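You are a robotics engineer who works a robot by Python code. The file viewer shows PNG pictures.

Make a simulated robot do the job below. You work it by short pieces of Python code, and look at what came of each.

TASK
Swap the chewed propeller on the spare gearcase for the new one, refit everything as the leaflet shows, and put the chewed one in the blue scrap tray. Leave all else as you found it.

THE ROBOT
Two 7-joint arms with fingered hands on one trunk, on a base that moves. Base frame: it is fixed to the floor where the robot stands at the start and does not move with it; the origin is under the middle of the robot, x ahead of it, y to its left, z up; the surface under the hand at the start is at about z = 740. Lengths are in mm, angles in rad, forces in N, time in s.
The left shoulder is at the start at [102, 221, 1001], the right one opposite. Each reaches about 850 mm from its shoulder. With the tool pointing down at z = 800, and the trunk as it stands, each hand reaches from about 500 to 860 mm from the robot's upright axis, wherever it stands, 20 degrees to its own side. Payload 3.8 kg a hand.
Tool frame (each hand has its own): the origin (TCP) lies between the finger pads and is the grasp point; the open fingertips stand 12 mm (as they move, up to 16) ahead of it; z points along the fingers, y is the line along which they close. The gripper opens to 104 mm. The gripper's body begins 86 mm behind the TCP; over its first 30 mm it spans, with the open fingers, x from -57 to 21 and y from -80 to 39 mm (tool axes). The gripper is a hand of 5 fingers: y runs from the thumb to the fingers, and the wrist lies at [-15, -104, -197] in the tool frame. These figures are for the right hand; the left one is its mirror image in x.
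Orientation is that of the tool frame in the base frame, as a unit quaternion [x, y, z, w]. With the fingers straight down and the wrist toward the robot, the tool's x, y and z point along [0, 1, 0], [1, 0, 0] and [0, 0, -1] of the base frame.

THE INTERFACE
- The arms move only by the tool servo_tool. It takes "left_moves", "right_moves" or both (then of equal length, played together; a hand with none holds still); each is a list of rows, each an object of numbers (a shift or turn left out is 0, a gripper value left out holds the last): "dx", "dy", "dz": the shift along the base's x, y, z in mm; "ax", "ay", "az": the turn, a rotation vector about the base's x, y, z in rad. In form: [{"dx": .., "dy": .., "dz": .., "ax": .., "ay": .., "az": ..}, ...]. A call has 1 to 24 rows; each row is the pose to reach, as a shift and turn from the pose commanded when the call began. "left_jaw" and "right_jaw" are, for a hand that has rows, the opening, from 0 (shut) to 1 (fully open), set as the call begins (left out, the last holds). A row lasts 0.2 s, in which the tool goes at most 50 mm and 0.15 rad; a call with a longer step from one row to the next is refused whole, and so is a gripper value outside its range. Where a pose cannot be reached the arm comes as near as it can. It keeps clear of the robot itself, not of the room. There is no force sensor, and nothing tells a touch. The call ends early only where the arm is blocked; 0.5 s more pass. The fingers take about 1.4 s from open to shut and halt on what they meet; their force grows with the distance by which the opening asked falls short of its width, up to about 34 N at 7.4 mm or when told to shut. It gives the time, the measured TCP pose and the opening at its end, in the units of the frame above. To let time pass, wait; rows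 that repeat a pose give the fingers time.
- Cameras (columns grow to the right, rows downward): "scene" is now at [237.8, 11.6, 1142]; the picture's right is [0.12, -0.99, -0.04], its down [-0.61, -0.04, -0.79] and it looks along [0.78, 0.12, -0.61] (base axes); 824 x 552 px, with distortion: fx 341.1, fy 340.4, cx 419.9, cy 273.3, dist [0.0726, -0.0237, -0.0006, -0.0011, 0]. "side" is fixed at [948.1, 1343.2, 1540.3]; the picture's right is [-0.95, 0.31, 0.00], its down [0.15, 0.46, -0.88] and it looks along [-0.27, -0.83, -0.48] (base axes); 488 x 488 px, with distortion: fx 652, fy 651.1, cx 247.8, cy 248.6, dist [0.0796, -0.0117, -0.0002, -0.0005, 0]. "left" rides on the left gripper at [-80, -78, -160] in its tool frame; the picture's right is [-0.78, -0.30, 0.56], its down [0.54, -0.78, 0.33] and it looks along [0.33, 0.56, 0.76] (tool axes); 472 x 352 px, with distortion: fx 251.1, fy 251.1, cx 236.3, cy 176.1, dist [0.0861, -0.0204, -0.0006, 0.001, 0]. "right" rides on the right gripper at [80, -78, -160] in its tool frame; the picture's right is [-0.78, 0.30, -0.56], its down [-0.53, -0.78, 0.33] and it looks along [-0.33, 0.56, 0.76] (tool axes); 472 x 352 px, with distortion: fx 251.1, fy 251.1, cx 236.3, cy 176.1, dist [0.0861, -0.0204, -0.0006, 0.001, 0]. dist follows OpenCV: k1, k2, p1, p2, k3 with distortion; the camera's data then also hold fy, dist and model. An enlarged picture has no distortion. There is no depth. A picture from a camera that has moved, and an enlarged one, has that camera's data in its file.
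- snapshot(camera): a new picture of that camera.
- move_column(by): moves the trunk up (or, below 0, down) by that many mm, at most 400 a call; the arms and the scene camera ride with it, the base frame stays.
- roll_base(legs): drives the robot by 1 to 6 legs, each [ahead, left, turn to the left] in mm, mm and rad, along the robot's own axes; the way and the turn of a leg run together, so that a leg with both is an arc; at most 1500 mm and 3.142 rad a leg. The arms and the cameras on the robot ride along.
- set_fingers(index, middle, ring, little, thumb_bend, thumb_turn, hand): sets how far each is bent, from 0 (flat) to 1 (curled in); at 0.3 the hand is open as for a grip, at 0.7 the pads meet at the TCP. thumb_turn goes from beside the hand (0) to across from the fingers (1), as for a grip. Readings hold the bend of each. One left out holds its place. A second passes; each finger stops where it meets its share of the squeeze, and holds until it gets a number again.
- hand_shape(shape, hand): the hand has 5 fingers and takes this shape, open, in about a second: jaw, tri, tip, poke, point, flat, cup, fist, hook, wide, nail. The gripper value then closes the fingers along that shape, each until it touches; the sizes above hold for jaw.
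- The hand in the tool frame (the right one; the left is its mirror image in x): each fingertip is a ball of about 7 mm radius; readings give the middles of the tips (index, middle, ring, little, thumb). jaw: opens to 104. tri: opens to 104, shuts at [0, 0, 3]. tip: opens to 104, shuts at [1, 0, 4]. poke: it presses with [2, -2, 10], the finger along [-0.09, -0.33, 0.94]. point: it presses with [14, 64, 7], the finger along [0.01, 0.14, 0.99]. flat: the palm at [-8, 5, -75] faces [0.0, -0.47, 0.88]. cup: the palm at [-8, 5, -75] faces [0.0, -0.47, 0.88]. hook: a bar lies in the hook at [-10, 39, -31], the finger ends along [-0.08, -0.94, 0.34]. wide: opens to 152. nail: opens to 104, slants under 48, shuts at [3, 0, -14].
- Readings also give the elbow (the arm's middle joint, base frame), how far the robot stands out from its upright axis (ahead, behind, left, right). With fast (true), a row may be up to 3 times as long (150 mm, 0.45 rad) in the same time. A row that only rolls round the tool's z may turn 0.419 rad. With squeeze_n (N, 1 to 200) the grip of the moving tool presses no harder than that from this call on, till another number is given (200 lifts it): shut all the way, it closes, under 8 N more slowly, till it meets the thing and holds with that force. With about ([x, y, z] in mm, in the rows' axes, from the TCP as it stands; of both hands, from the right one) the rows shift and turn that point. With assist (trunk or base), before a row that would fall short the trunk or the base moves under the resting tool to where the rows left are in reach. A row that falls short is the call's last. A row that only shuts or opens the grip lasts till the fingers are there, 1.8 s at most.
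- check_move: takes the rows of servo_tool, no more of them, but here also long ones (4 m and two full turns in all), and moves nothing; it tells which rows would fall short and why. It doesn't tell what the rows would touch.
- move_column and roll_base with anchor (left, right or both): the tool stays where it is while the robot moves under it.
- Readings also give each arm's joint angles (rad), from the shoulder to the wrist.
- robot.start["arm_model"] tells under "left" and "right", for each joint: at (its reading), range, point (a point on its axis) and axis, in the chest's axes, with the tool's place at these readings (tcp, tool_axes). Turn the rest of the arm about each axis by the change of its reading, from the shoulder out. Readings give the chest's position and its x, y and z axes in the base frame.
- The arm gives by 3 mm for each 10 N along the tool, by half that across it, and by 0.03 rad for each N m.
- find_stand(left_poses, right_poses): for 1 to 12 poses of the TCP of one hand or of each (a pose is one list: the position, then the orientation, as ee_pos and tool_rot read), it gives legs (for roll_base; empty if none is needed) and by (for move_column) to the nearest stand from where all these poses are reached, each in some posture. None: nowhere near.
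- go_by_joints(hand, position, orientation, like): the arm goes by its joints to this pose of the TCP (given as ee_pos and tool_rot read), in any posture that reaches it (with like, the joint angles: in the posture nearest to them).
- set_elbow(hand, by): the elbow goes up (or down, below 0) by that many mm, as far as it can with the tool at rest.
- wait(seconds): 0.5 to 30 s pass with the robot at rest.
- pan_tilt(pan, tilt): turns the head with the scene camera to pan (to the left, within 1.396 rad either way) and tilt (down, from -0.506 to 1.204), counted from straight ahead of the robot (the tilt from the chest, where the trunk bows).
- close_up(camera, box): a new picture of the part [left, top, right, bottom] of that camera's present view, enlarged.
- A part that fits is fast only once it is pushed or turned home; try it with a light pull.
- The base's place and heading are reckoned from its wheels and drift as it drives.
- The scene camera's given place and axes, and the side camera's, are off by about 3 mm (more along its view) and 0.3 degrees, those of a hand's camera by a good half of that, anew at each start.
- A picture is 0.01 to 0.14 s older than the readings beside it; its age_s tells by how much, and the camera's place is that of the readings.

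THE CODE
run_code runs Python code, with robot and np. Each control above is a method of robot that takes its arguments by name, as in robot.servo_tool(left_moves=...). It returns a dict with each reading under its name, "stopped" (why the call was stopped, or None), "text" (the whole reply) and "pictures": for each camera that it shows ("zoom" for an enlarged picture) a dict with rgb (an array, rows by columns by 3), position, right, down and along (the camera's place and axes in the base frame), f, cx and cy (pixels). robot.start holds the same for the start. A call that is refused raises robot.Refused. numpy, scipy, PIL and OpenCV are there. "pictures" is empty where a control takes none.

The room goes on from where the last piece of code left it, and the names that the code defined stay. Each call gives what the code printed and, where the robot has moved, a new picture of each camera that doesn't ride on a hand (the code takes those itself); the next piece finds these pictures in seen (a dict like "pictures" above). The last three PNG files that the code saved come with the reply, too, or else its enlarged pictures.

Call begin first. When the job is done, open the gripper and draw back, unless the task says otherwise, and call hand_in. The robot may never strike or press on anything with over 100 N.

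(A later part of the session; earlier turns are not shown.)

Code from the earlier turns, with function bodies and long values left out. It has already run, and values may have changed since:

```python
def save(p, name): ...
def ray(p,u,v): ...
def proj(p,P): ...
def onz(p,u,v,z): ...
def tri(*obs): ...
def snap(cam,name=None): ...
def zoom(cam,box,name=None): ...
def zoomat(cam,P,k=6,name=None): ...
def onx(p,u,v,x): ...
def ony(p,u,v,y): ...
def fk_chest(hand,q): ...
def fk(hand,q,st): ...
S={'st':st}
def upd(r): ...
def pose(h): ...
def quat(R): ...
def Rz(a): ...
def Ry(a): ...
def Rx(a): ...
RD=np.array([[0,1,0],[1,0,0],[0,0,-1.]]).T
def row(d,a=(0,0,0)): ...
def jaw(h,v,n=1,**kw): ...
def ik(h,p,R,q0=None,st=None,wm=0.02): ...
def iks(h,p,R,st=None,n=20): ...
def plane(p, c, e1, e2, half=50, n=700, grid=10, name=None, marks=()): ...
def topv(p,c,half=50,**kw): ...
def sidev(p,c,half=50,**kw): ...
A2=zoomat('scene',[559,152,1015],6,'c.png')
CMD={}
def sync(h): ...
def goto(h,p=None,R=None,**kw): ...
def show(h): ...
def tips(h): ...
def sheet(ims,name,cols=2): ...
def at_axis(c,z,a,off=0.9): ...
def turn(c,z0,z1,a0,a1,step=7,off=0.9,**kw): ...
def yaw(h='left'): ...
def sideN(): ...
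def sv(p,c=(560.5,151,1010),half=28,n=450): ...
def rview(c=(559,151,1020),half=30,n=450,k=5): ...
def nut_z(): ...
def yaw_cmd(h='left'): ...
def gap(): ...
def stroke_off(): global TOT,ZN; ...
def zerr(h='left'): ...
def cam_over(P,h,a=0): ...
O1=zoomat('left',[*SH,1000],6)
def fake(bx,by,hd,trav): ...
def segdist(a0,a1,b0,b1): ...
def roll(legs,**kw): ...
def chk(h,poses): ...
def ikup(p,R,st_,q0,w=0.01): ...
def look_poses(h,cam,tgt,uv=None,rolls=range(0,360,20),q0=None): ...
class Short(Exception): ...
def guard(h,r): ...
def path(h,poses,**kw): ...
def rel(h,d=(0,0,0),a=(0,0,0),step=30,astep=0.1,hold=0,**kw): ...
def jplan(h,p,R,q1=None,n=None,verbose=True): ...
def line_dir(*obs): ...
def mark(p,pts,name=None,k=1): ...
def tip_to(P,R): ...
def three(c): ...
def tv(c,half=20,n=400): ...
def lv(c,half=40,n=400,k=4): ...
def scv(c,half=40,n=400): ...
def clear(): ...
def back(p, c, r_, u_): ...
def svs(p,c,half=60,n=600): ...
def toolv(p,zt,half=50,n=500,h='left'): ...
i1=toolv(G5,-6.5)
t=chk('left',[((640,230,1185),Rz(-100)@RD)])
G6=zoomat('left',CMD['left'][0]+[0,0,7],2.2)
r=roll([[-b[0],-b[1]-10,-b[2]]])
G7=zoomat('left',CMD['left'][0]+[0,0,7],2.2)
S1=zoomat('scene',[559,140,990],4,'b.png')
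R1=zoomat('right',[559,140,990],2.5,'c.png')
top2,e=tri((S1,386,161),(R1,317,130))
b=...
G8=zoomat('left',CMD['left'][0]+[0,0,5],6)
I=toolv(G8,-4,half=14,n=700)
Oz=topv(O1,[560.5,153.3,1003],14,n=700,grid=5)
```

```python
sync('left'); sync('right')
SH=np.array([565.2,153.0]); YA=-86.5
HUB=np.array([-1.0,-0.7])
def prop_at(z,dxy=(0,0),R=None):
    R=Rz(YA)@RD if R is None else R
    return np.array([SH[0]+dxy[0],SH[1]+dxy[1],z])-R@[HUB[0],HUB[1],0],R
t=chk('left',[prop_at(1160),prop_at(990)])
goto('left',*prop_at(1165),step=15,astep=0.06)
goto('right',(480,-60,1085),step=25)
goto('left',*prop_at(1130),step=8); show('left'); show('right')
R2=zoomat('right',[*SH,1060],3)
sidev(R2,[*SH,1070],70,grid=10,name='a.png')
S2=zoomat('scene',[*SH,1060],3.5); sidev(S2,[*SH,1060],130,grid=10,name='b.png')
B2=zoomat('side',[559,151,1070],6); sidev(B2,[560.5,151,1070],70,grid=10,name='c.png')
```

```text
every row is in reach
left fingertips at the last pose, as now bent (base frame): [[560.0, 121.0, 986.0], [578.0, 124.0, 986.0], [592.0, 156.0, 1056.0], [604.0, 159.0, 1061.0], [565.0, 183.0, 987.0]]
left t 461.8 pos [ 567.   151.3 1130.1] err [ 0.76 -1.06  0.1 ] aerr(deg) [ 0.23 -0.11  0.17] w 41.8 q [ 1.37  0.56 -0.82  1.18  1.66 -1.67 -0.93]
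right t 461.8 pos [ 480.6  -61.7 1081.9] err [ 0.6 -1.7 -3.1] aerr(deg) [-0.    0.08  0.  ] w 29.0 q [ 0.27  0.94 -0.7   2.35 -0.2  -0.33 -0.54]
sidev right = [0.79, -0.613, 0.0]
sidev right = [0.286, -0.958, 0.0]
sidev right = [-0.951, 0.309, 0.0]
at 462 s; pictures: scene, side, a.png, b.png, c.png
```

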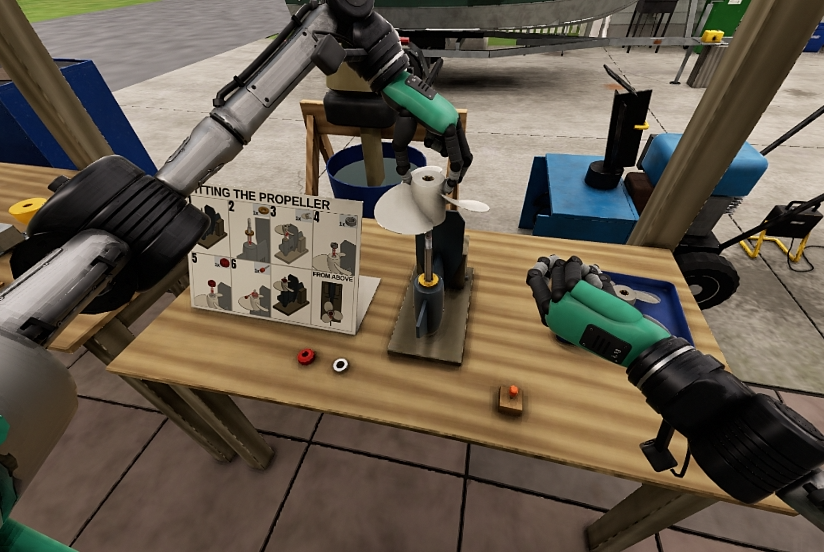

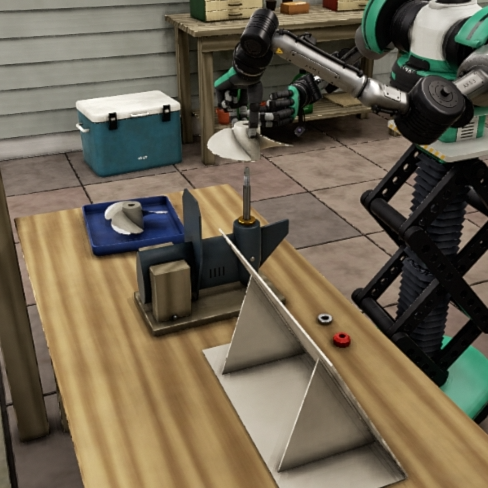

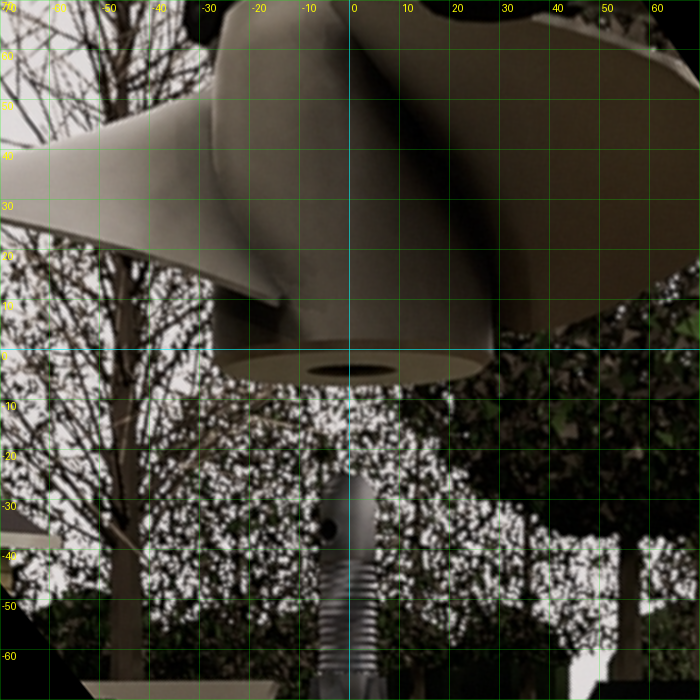

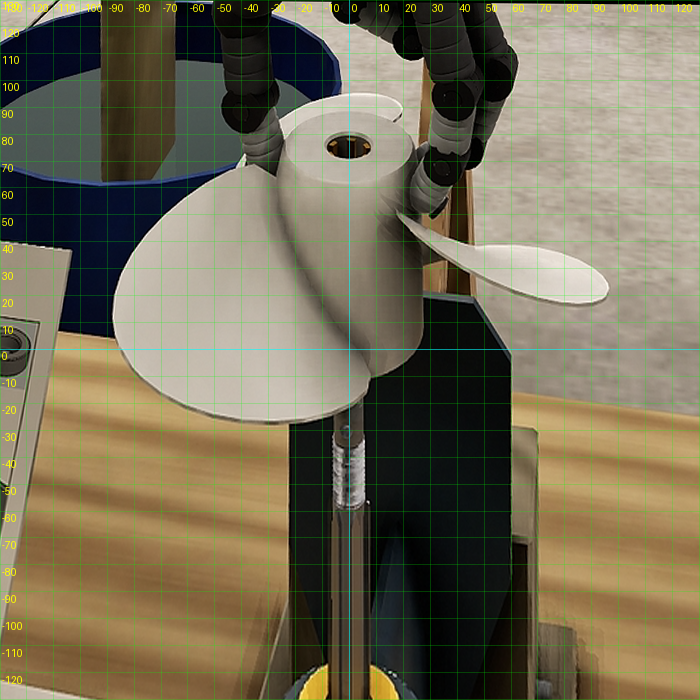

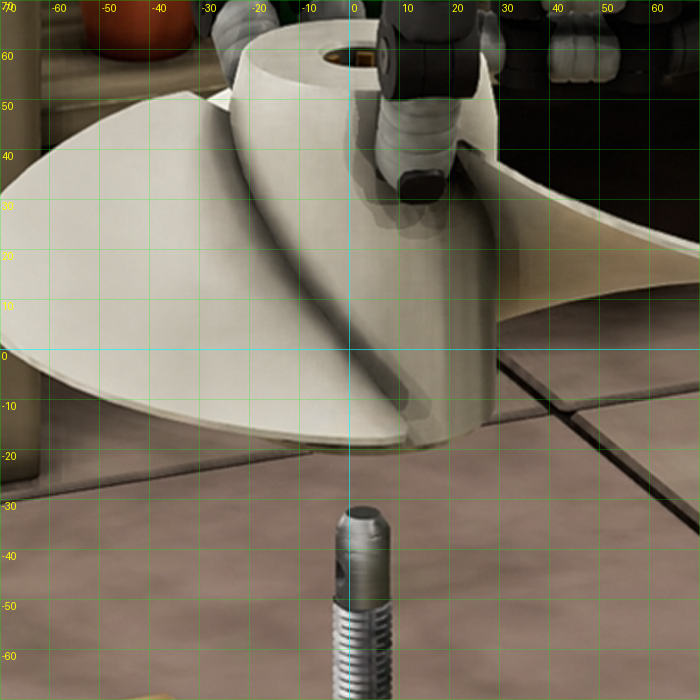

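```python
def rv2(c,half=70,n=450,k=3):
    p=zoomat('right',c,k); d_=np.array(c,float)-p['position']; d_[2]=0; d_/=np.linalg.norm(d_)
    return plane(p,c,[d_[1],-d_[0],0],(0,0,1),half,n=n,grid=10)
ims=[]
for z in (1110,1100,1085,1073,1067,1062,1055):
    goto('left',*prop_at(z,(-0.2,0.2)),step=3,hold=1); e=zerr(); print(z,np.round(e,1),S['st']['left_fingertips'][:2],S['st']['left_fingertips'][4])
    if z in (1100,1073,1055) or min(e)>2.5: ims.append(rv2([*SH,1030]))
    if min(e)>2.5: break
sheet(ims,'a.png',3)
G9=zoomat('left',CMD['left'][0]+[0,0,7],2.2,'b.png')
```

```text
1110 [-0.1  0.2] [[-8.6, 29.2, 4.5], [9.2, 26.7, 3.8]] [-0.7, -33.2, 2.8]
1100 [1.  0.2] [[-9.0, 27.8, 4.0], [7.5, 26.7, 4.0]] [0.7, -32.7, 2.7]
1085 [3.6 5.1] [[-9.0, 27.8, 4.0], [9.6, 27.2, 3.6]] [0.7, -32.7, 2.7]
at 466 s; pictures: scene, side, a.png, b.png
```

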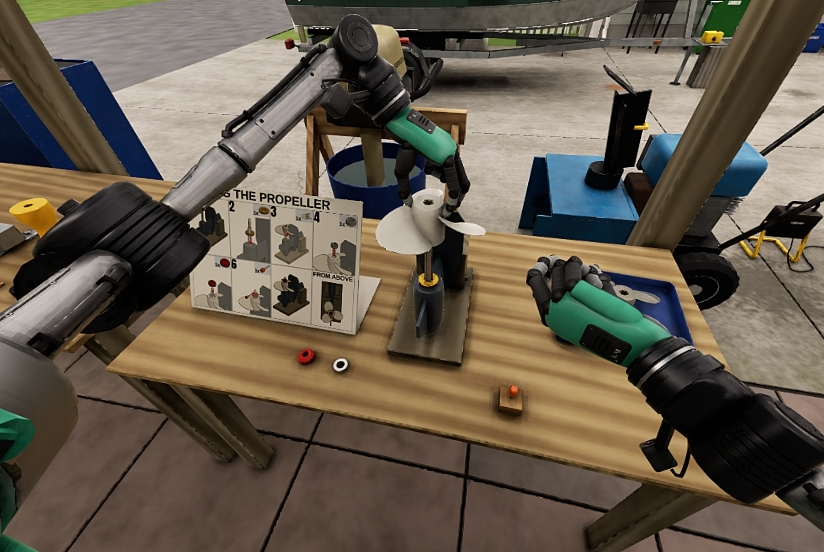

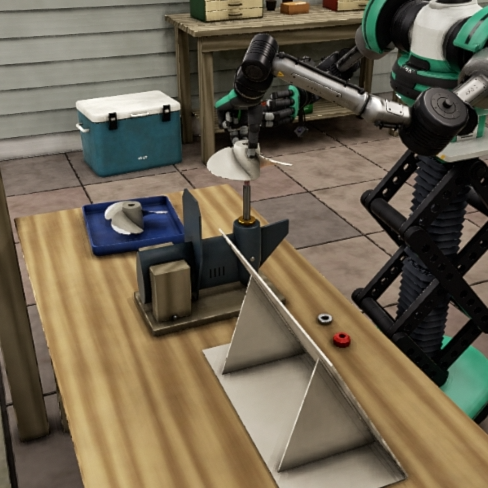

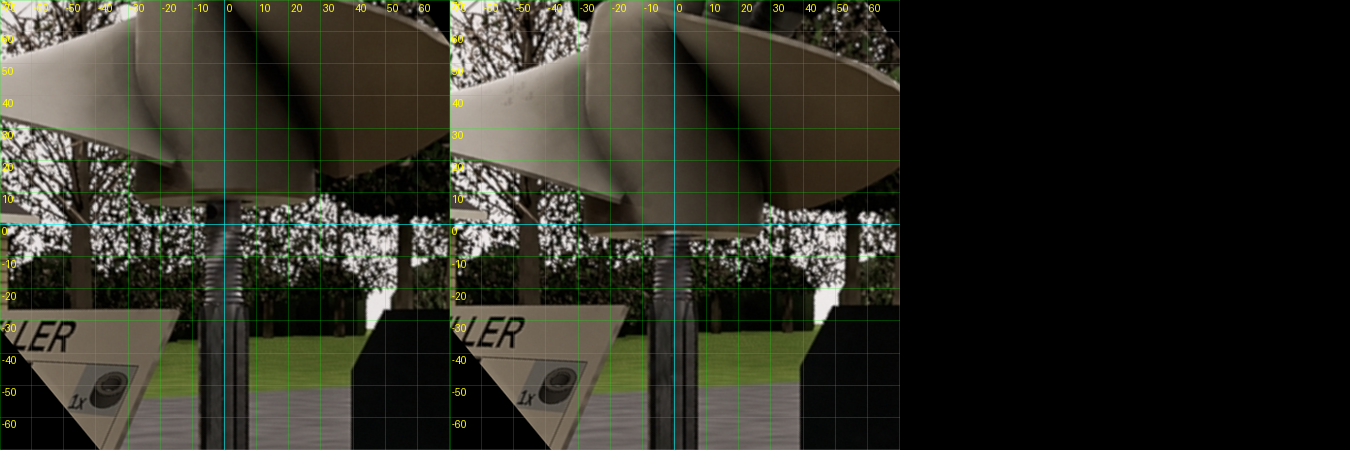

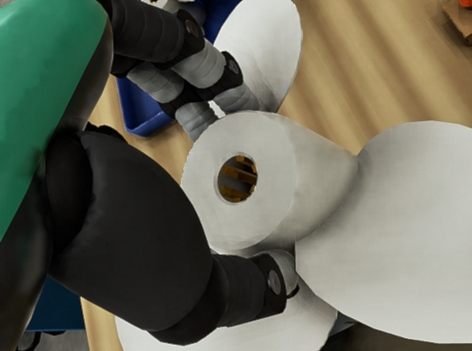

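```python
goto('left',*prop_at(1088,(-0.2,0.2)),hold=1); print(np.round(zerr(),1))
B3=zoomat('side',[559,151,1040],8); Ib=svs(B3,[560.5,151,1035],45,450)
S3=zoomat('scene',[*SH,1040],5); Is=svs(S3,[*SH,1040],70,450)
P=[prop_at(1087.5,(1.2*np.cos(a),1.2*np.sin(a))) for a in np.linspace(0,4*np.pi,17)]+[prop_at(1087.5,(0,0))]*2
path('left',P); print(np.round(zerr(),1))
sheet([Ib,Is,rv2([*SH,1030],45,k=4)],'a.png',3)
```

```text
[1.1 1.7]
[1.3 1.5]
at 471 s; pictures: scene, side, a.png
```

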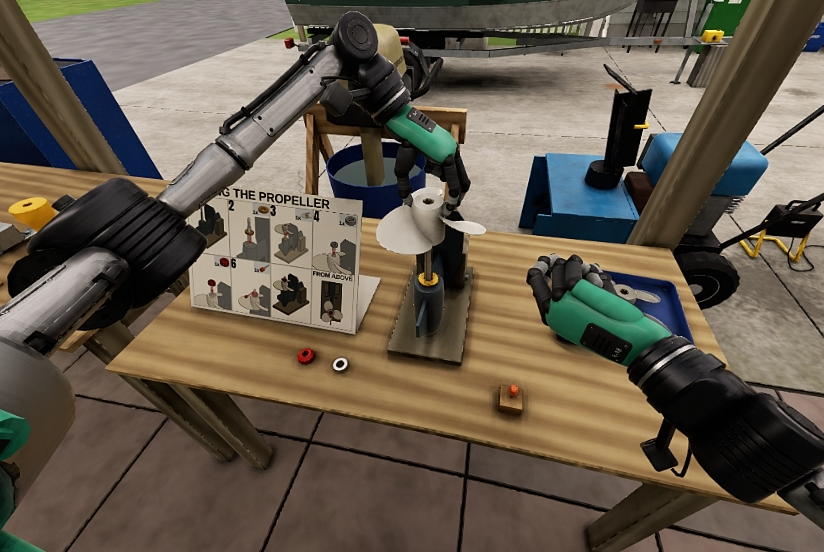

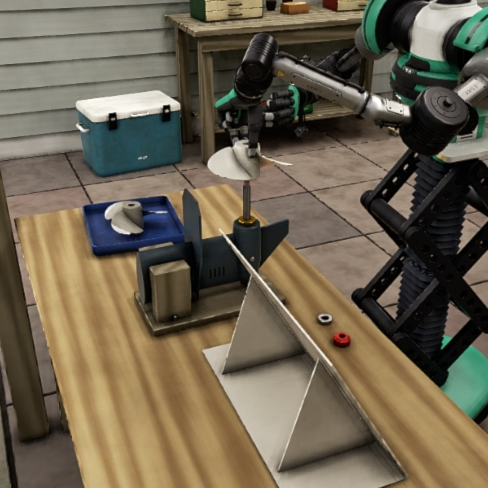

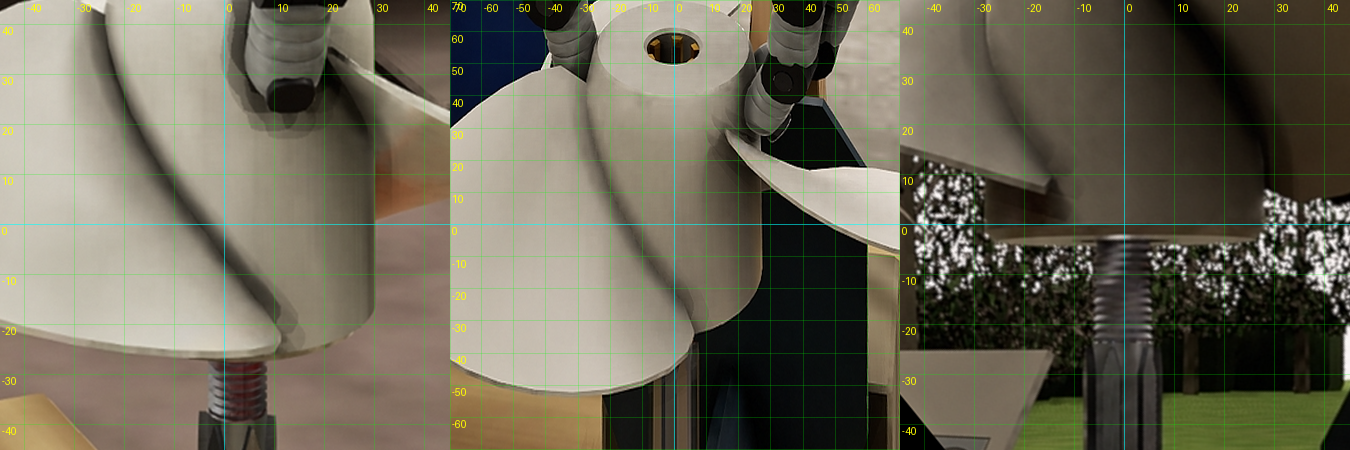

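```python
goto('left',*prop_at(1094,(0,0)),step=3,hold=2); show('left')
B3=zoomat('side',[559,151,1025],8); Ib=svs(B3,[560.5,151,1020],35,600)
R3=zoomat('right',[*SH,1028],6); Ir=svs(R3,[*SH,1028],35,600)
sheet([Ib,Ir],'a.png')
goto('right',(500,-20,1010),step=20)
R4=zoomat('right',[*SH,1028],6); Ir2=svs(R4,[*SH,1028],35,800); Ir2.point(lambda v:min(255,int(255*(v/255)**0.55))).save('b.png'); print(R4['position'])
```

```text
left t 472.2 pos [ 567.3  150.9 1093.4] err [ 1.06 -1.46 -0.6 ] aerr(deg) [ 0.24 -0.22  0.17] w 41.5 q [ 1.31  0.59 -0.84  1.22  1.66 -1.61 -0.95]
[ 348.7 -113.7  928.9]
at 474 s; pictures: scene, side, a.png, b.png
```

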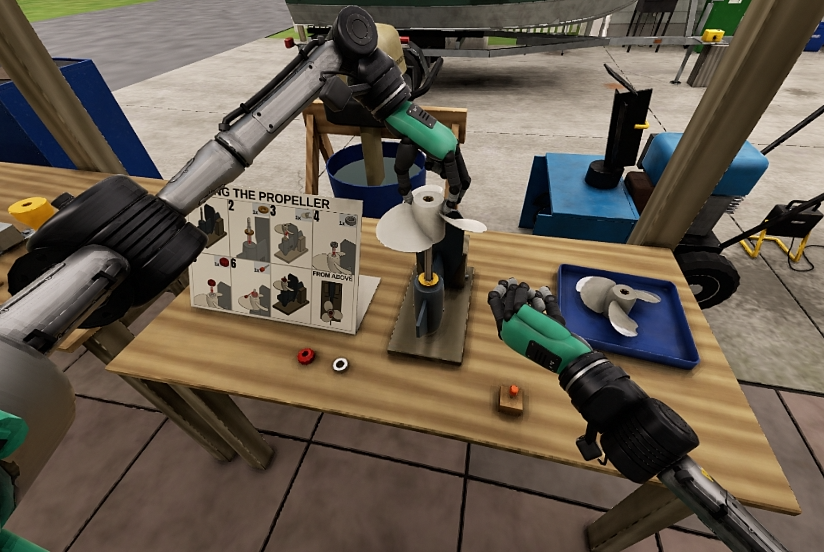

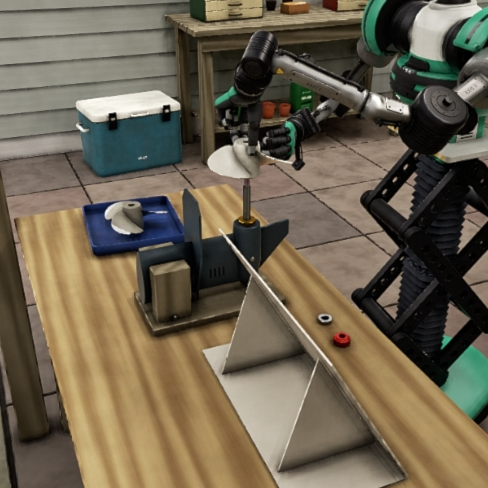

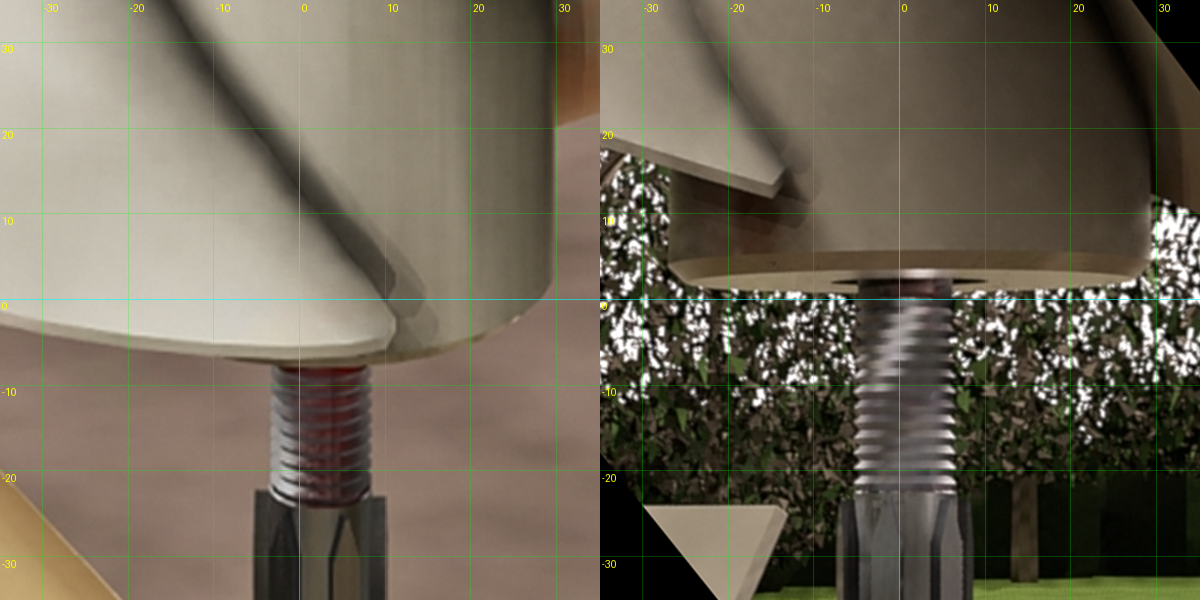

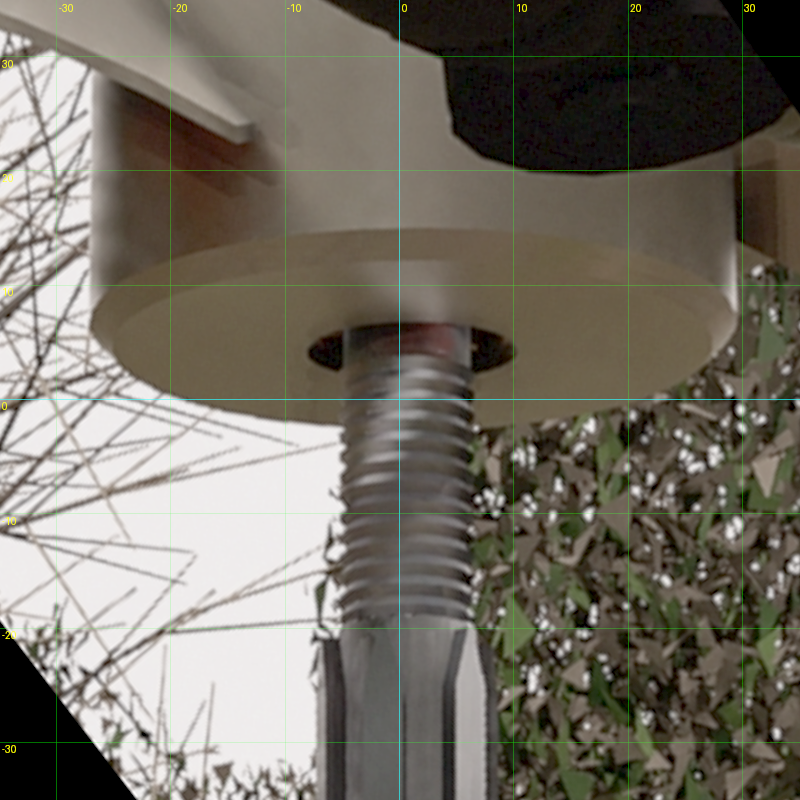

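```python
goto('right',(490,-40,1075),step=20)
DXY=np.array([-1.4,-1.2])
goto('left',*prop_at(1095,DXY*1.6),hold=1); goto('left',*prop_at(1093,DXY),hold=2); show('left')
def views(z=1028):
    return [svs(zoomat('side',[559,151,z-3],8),[560.5,151,z-8],35,450),svs(zoomat('right',[*SH,z],6),[*SH,z],35,450),svs(zoomat('scene',[*SH,z],6),[*SH,z-15],35,450)]
ims=views()
for z in (1089,1086,1083,1078,1072):
    goto('left',*prop_at(z,DXY),step=1.5,hold=1); e=zerr(); print(z,np.round(e,1))
    if min(e)>2.2: break
sheet(ims+views(1020),'a.png',3)
```

```text
left t 476.4 pos [ 564.9  149.7 1092.5] err [ 0.06 -1.46 -0.5 ] aerr(deg) [ 0.24 -0.22  0.17] w 41.5 q [ 1.31  0.59 -0.84  1.23  1.66 -1.61 -0.95]
1089 [1.7 2.1]
1086 [3.9 4.1]
at 478 s; pictures: scene, side, a.png
```

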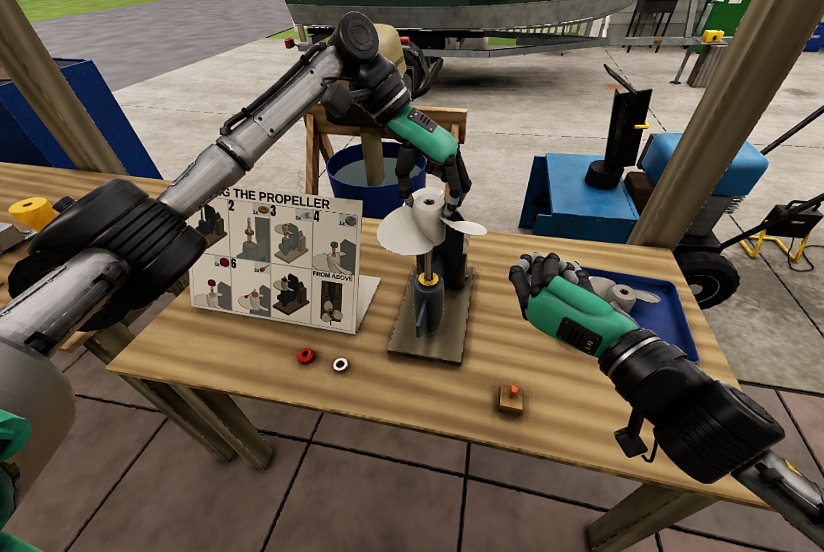

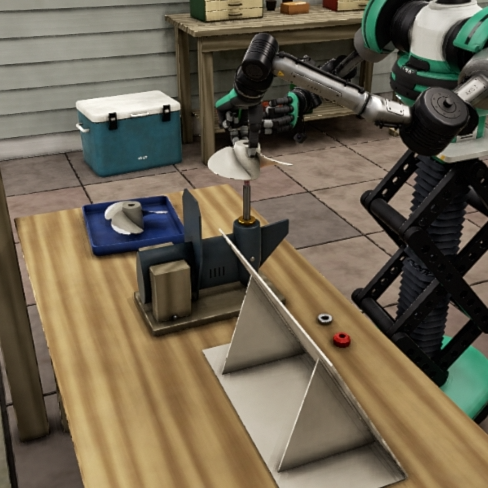

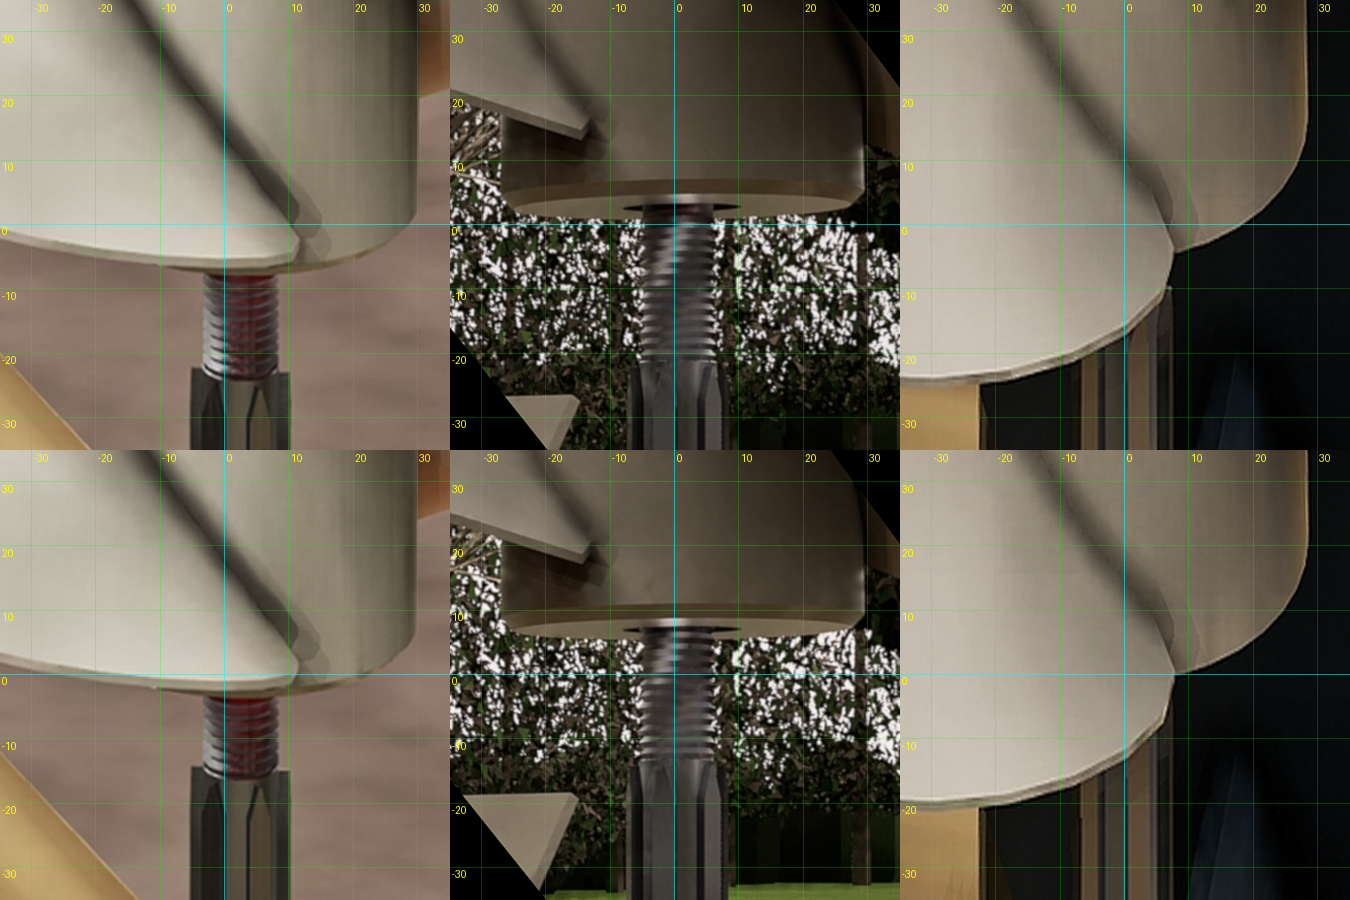

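```python
DXY=np.array([-2.6,-1.5])
goto('left',*prop_at(1096,DXY+[-0.8,0]),step=4,hold=1); goto('left',*prop_at(1093.5,DXY),hold=2); show('left')
def edges():
    out=[]
    for cam,c,k in (('side',[560.5,151,1024],8),('right',[*SH,1024],6),('scene',[*SH,1020],6)):
        p=zoomat(cam,c,k); d_=np.array(c,float)-p['position']; d_[2]=0; d_/=np.linalg.norm(d_)
        out.append(plane(p,c,[d_[1],-d_[0],0],(0,0,1),33,n=990,grid=2).crop((0,200,990,860)))
    return out
E=edges()
for im,nm in zip(E,'abc'): im.save(nm+'.png')
```

```text
left t 479.6 pos [ 564.8  148.7 1093.4] err [ 1.16 -2.16 -0.1 ] aerr(deg) [ 0.24 -0.34  0.17] w 41.5 q [ 1.3   0.59 -0.84  1.23  1.65 -1.61 -0.94]
at 480 s; pictures: scene, side, a.png, b.png, c.png
```

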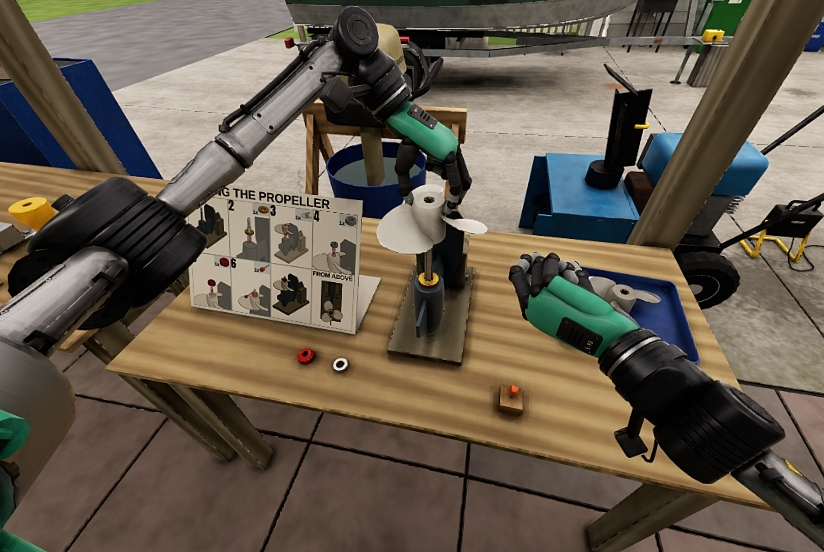

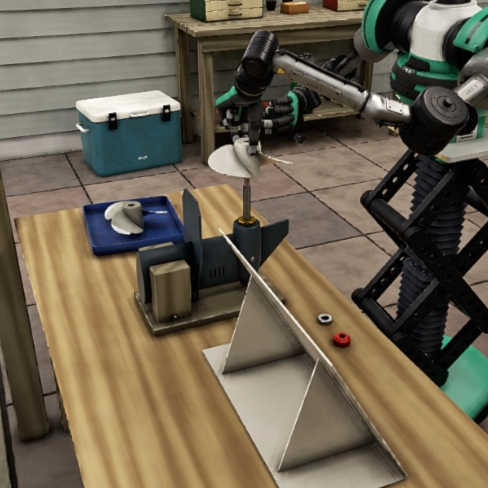

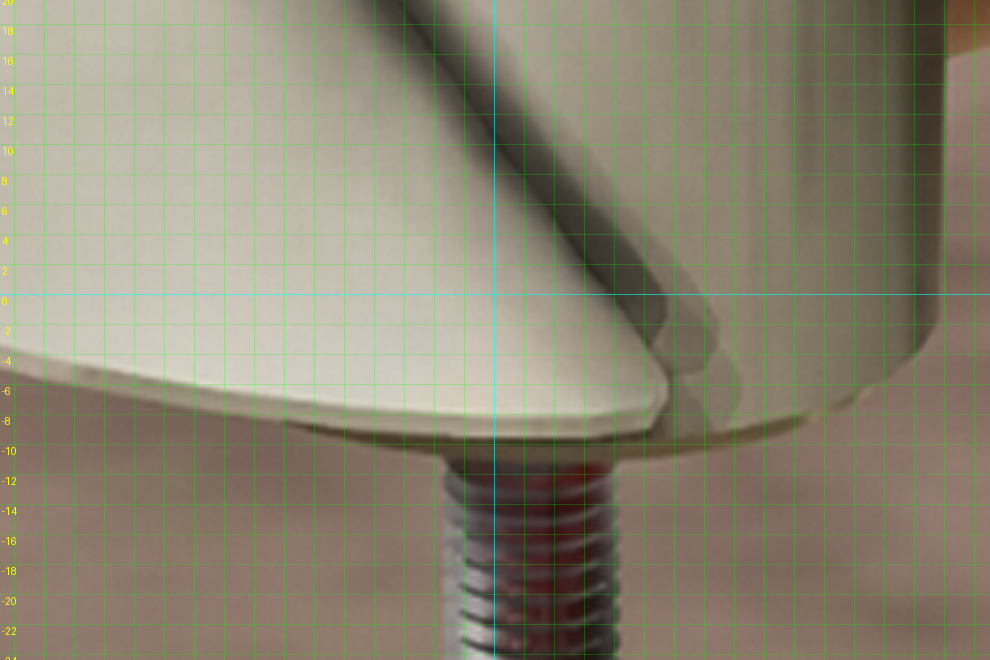

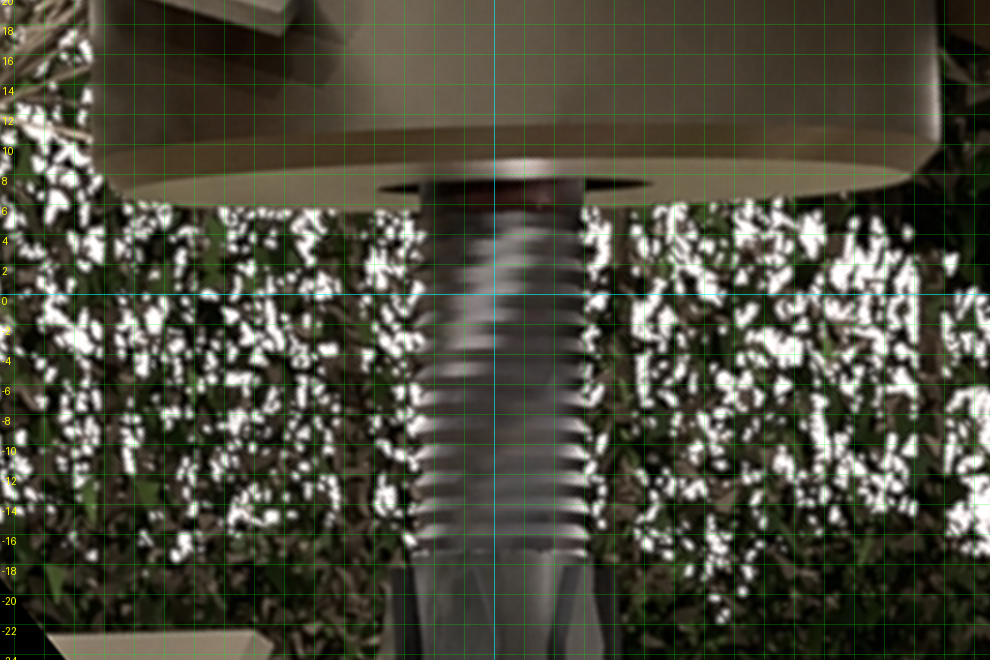

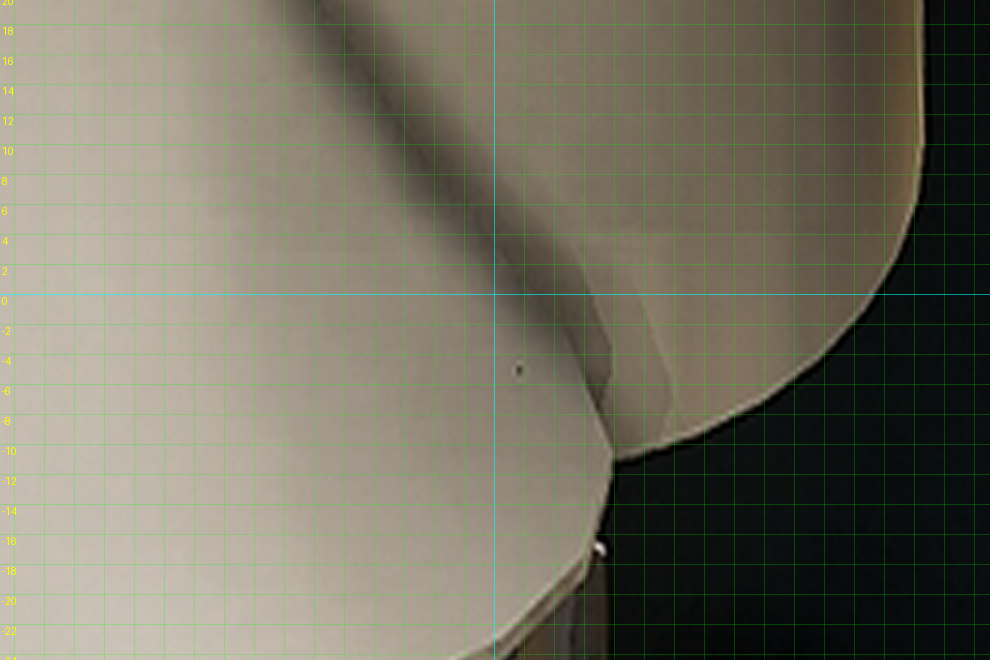

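```python
def prof(im,z,half=33,n=990,c0=200):
    r_=int((half-z)*n/2/half)-c0
    return np.asarray(im).astype(float)[r_-6:r_+7].mean(0)
def edge_at(pr,lo,hi,half=33,n=990):
    from scipy.ndimage import gaussian_filter1d
    g=np.linalg.norm(gaussian_filter1d(pr,2.5,axis=0,order=1),axis=1); x=(np.arange(n)-(n-1)/2)*2*half/n
    m=(x>lo)&(x<hi); return x[m][np.argmax(g[m])]
def meas():
    out=[]
    for cam,c,k in (('side',[560.5,151,1024],8),('right',[*SH,1024],6),('scene',[*SH,1020],6)):
        p=zoomat(cam,c,k); d_=np.array(c,float)-p['position']; d_[2]=0; d_/=np.linalg.norm(d_)
        out.append(plane(p,c,[d_[1],-d_[0],0],(0,0,1),33,n=990,grid=0).crop((0,200,990,860)))
    s=edge_at(prof(out[0],0),27.5,32.8)-28.2-2.5
    s2=edge_at(prof(out[0],11),27.5,32.8)-28.2-2.5
    c=edge_at(prof(out[2],11),26,32)-28.2-0.2
    dxy=np.linalg.solve([[-0.951,0.309],[0.286,-0.958]],[s,c])
    print('side',round(s,2),round(s2,2),'scene',round(c,2),'dxy',dxy)
    return dxy,out
RT=Ry(1.5)@Rz(YA)@RD
DXY=np.array([-2.3,-1.4])
goto('left',*prop_at(1094,DXY,RT),hold=2); show('left')
dd,E=meas(); sheet([e_.resize((495,330)) for e_ in E],'a.png',3); E[1].save('b.png')
```

```text
left t 480.3 pos [ 565.2  148.9 1094.2] err [ 1.26 -2.06  0.23] aerr(deg) [-0.15 -0.36  0.17] w 41.5 q [ 1.31  0.57 -0.84  1.2   1.66 -1.63 -0.95]
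side -0.53 -0.4 scene 0.03 dxy [0.61 0.15]
at 480 s; pictures: scene, side, a.png, b.png
```

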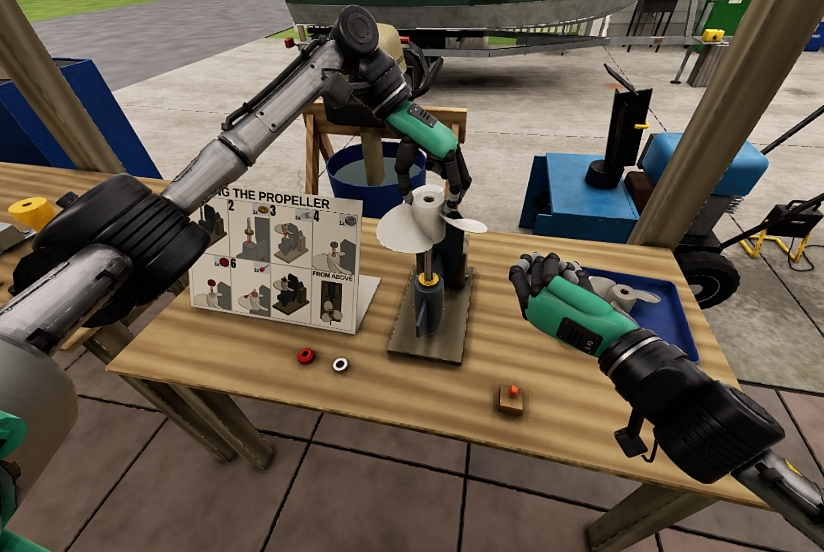

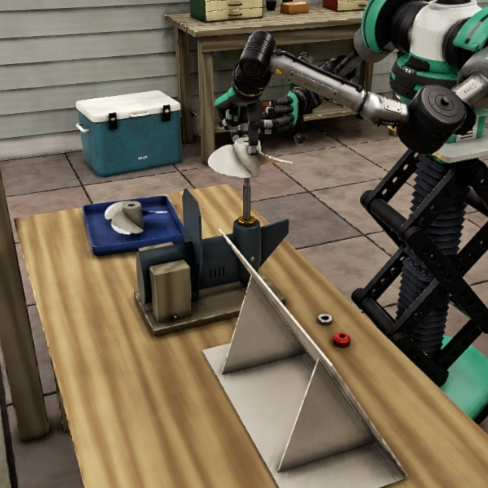

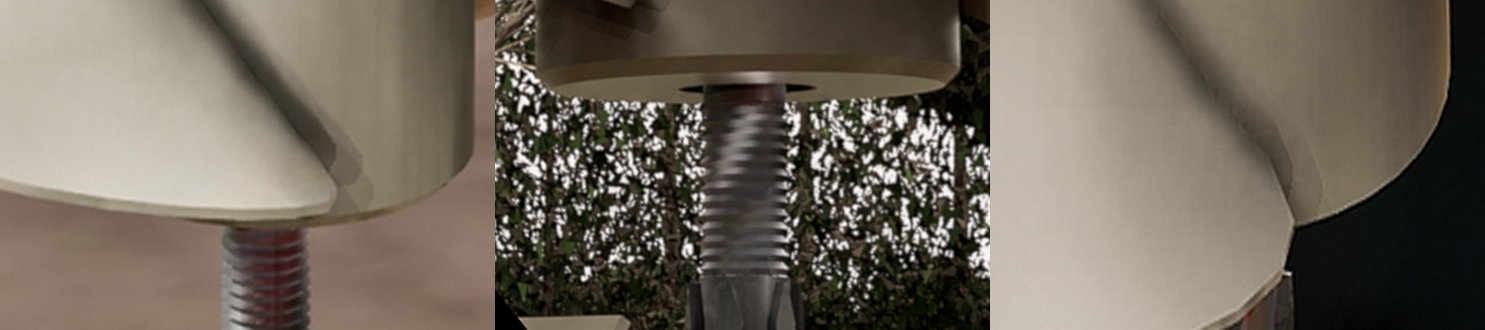

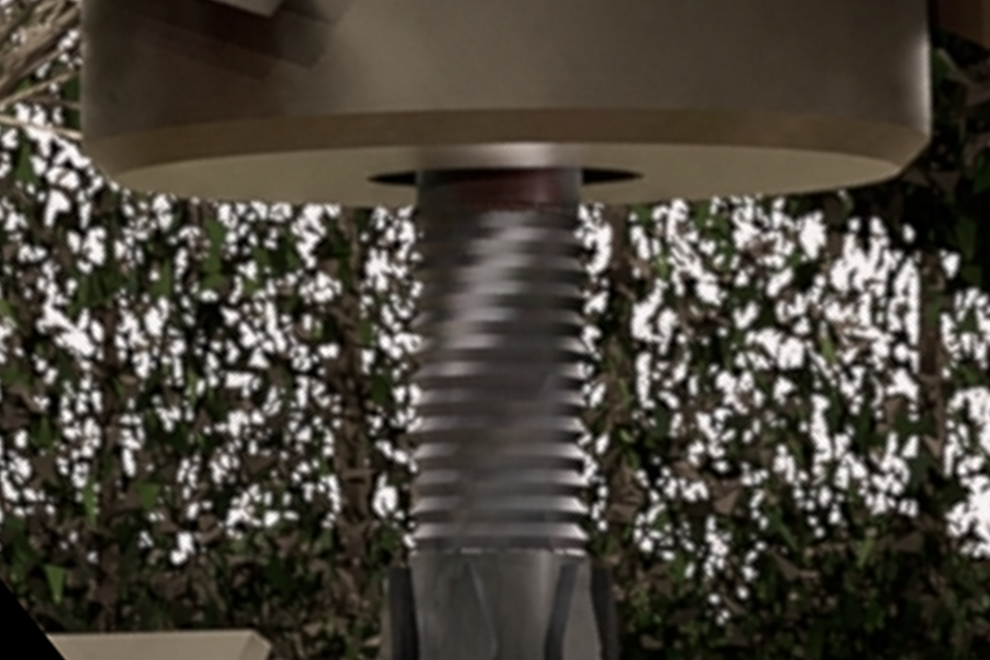

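```python
RT=Ry(2.1)@Rz(YA)@RD
goto('left',*prop_at(1093,DXY,RT),hold=2)
dd,E=meas(); i0=E[1].resize((495,330))
for z in (1090,1087.5,1085,1080,1074):
    goto('left',*prop_at(z,DXY,RT),step=1.5,hold=1); e=zerr(); print(z,np.round(e,1))
    if min(e)>2.5: break
sheet([i0.resize((450,450)),rv2([*SH,1020],35,k=5)],'a.png',2)
```

```text
side -0.13 0.13 scene -0.5 dxy [0.34 0.62]
1090 [0.9 0.7]
1087.5 [0.7 1.5]
1085 [1.3 1.3]
1080 [0.6 1.1]
1074 [0.7 1.5]
at 486 s; pictures: scene, side, a.png
```

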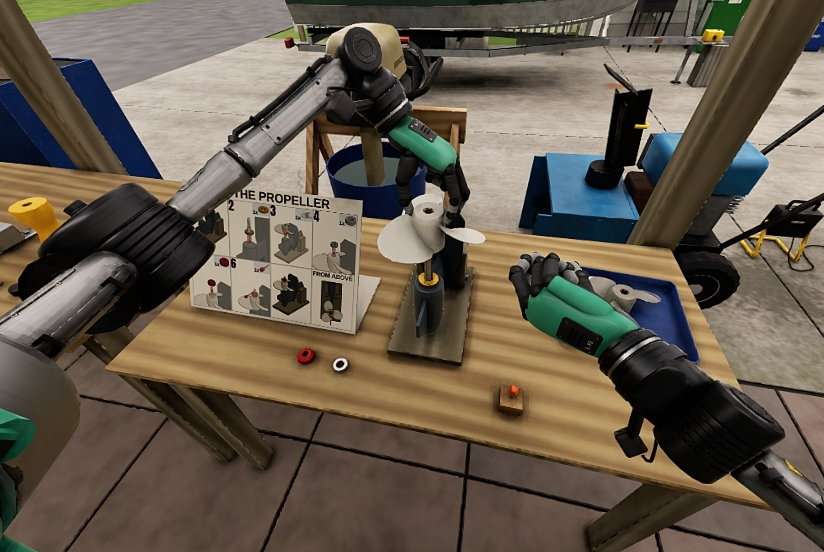

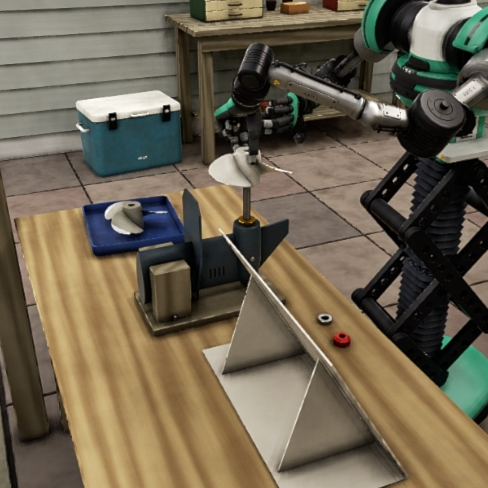

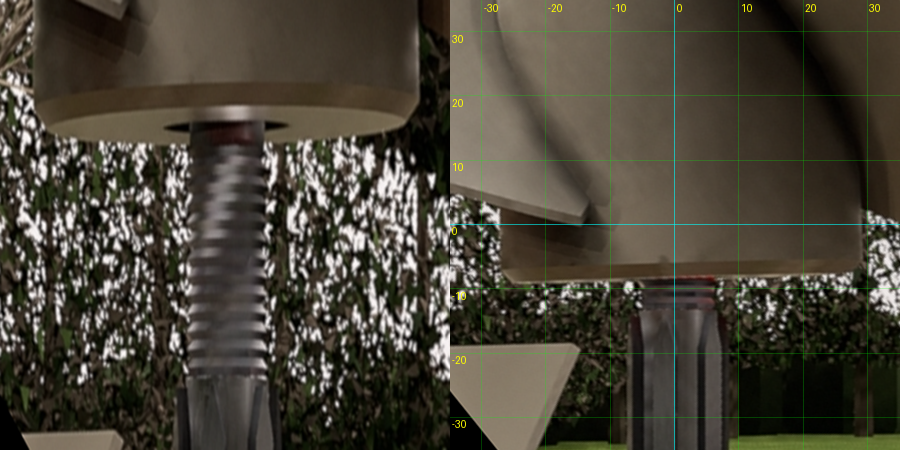

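```python
DXY=np.array([-1.2,-1.3]); ims=[]
for z in (1071,1068,1065,1062,1058,1050):
    goto('left',*prop_at(z,DXY,RT),step=1.5,hold=1); e=zerr(); print(z,np.round(e,1),S['st']['left_fingertips'][:2],S['st']['left_fingertips'][4])
    if min(e)>3: break
sheet([rv2([*SH,1000],45,k=4),svs(zoomat('scene',[*SH,1010],4),[*SH,1010],80,450)],'a.png',2)
G9=zoomat('left',CMD['left'][0]+[0,0,7],3,'b.png')
```

```text
1071 [0.7 1. ] [[-6.7, 29.2, 4.6], [8.0, 26.6, 3.5]] [0.3, -32.8, 2.9]
1068 [1.6 2.2] [[-6.7, 29.2, 4.6], [8.0, 26.6, 3.5]] [0.3, -32.8, 2.9]
1065 [-1.   0.7] [[-7.7, 27.2, 3.9], [8.0, 26.6, 3.5]] [0.3, -32.8, 2.9]
1062 [0.2 1.6] [[-7.7, 27.2, 3.9], [8.0, 26.6, 3.5]] [0.3, -32.8, 2.9]
1058 [-0.8  1.2] [[-7.7, 27.2, 3.9], [8.0, 26.6, 3.5]] [0.3, -32.8, 2.9]
1050 [0.  1.9] [[-7.7, 27.2, 3.9], [8.0, 26.6, 3.5]] [0.7, -33.1, 2.8]
at 492 s; pictures: scene, side, a.png, b.png
```

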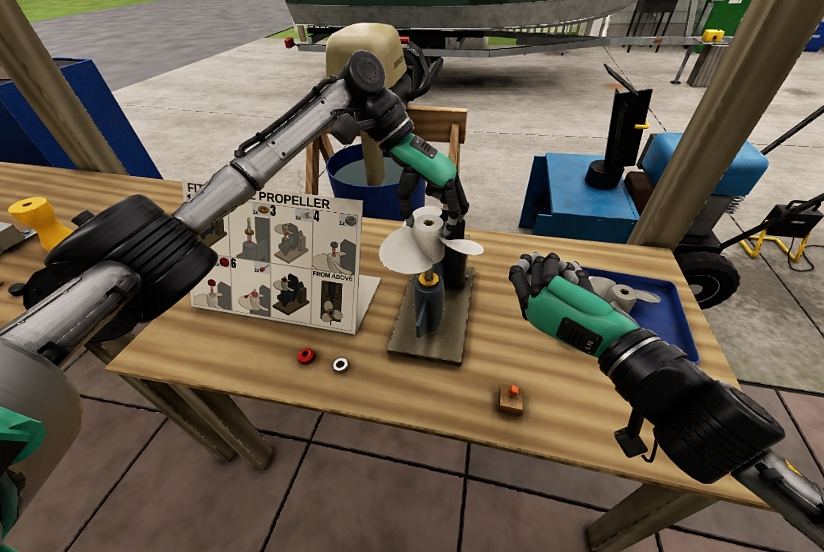

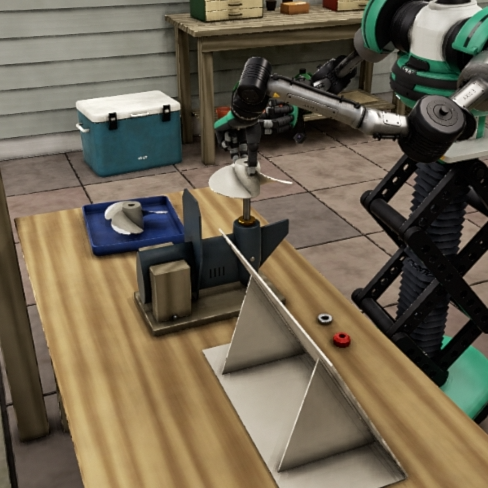

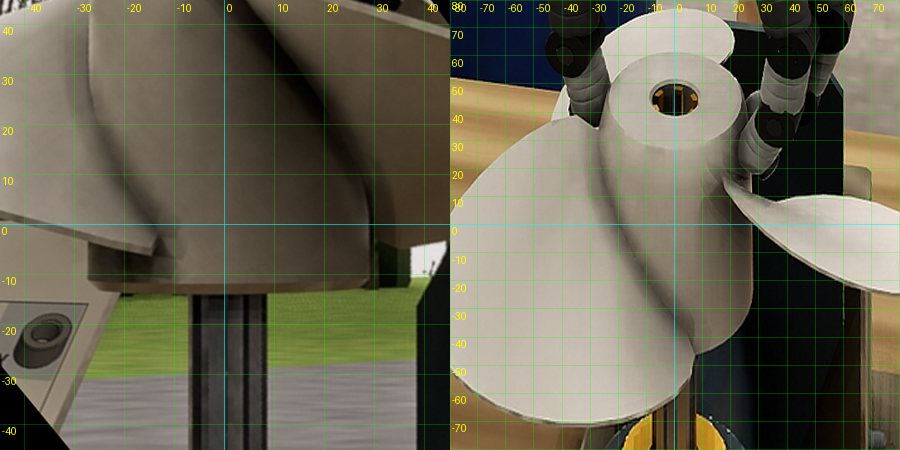

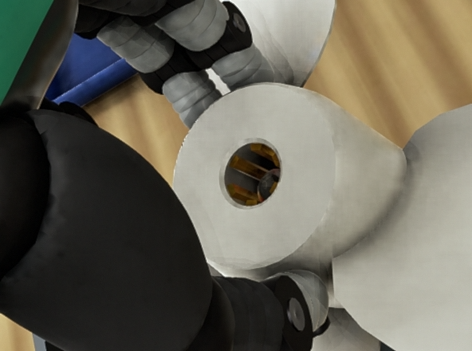

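```python
for z in (1040,1030,1020,1010,1000,995,992,989.5,987.5):
    goto('left',*prop_at(z,DXY,RT),step=2.5,hold=1); e=zerr(); print(z,np.round(e,1))
    if min(e)>2.5: break
sheet([rv2([*SH,965],70,k=2.5,n=600),rv2([*SH,1010],35,k=5,n=600)],'a.png',2)
zoomat('side',[559,151,970],6,'c.png')
```

```text
1040 [0.6 1.3]
1030 [1.  0.9]
1020 [0.4 1.9]
1010 [2.5 2. ]
1000 [1.2 1.1]
995 [-0.2 -0.4]
992 [ 0.5 -0.3]
989.5 [2.7 2.2]
987.5 [4.6 4. ]
at 500 s; pictures: scene, side, a.png, c.png
```

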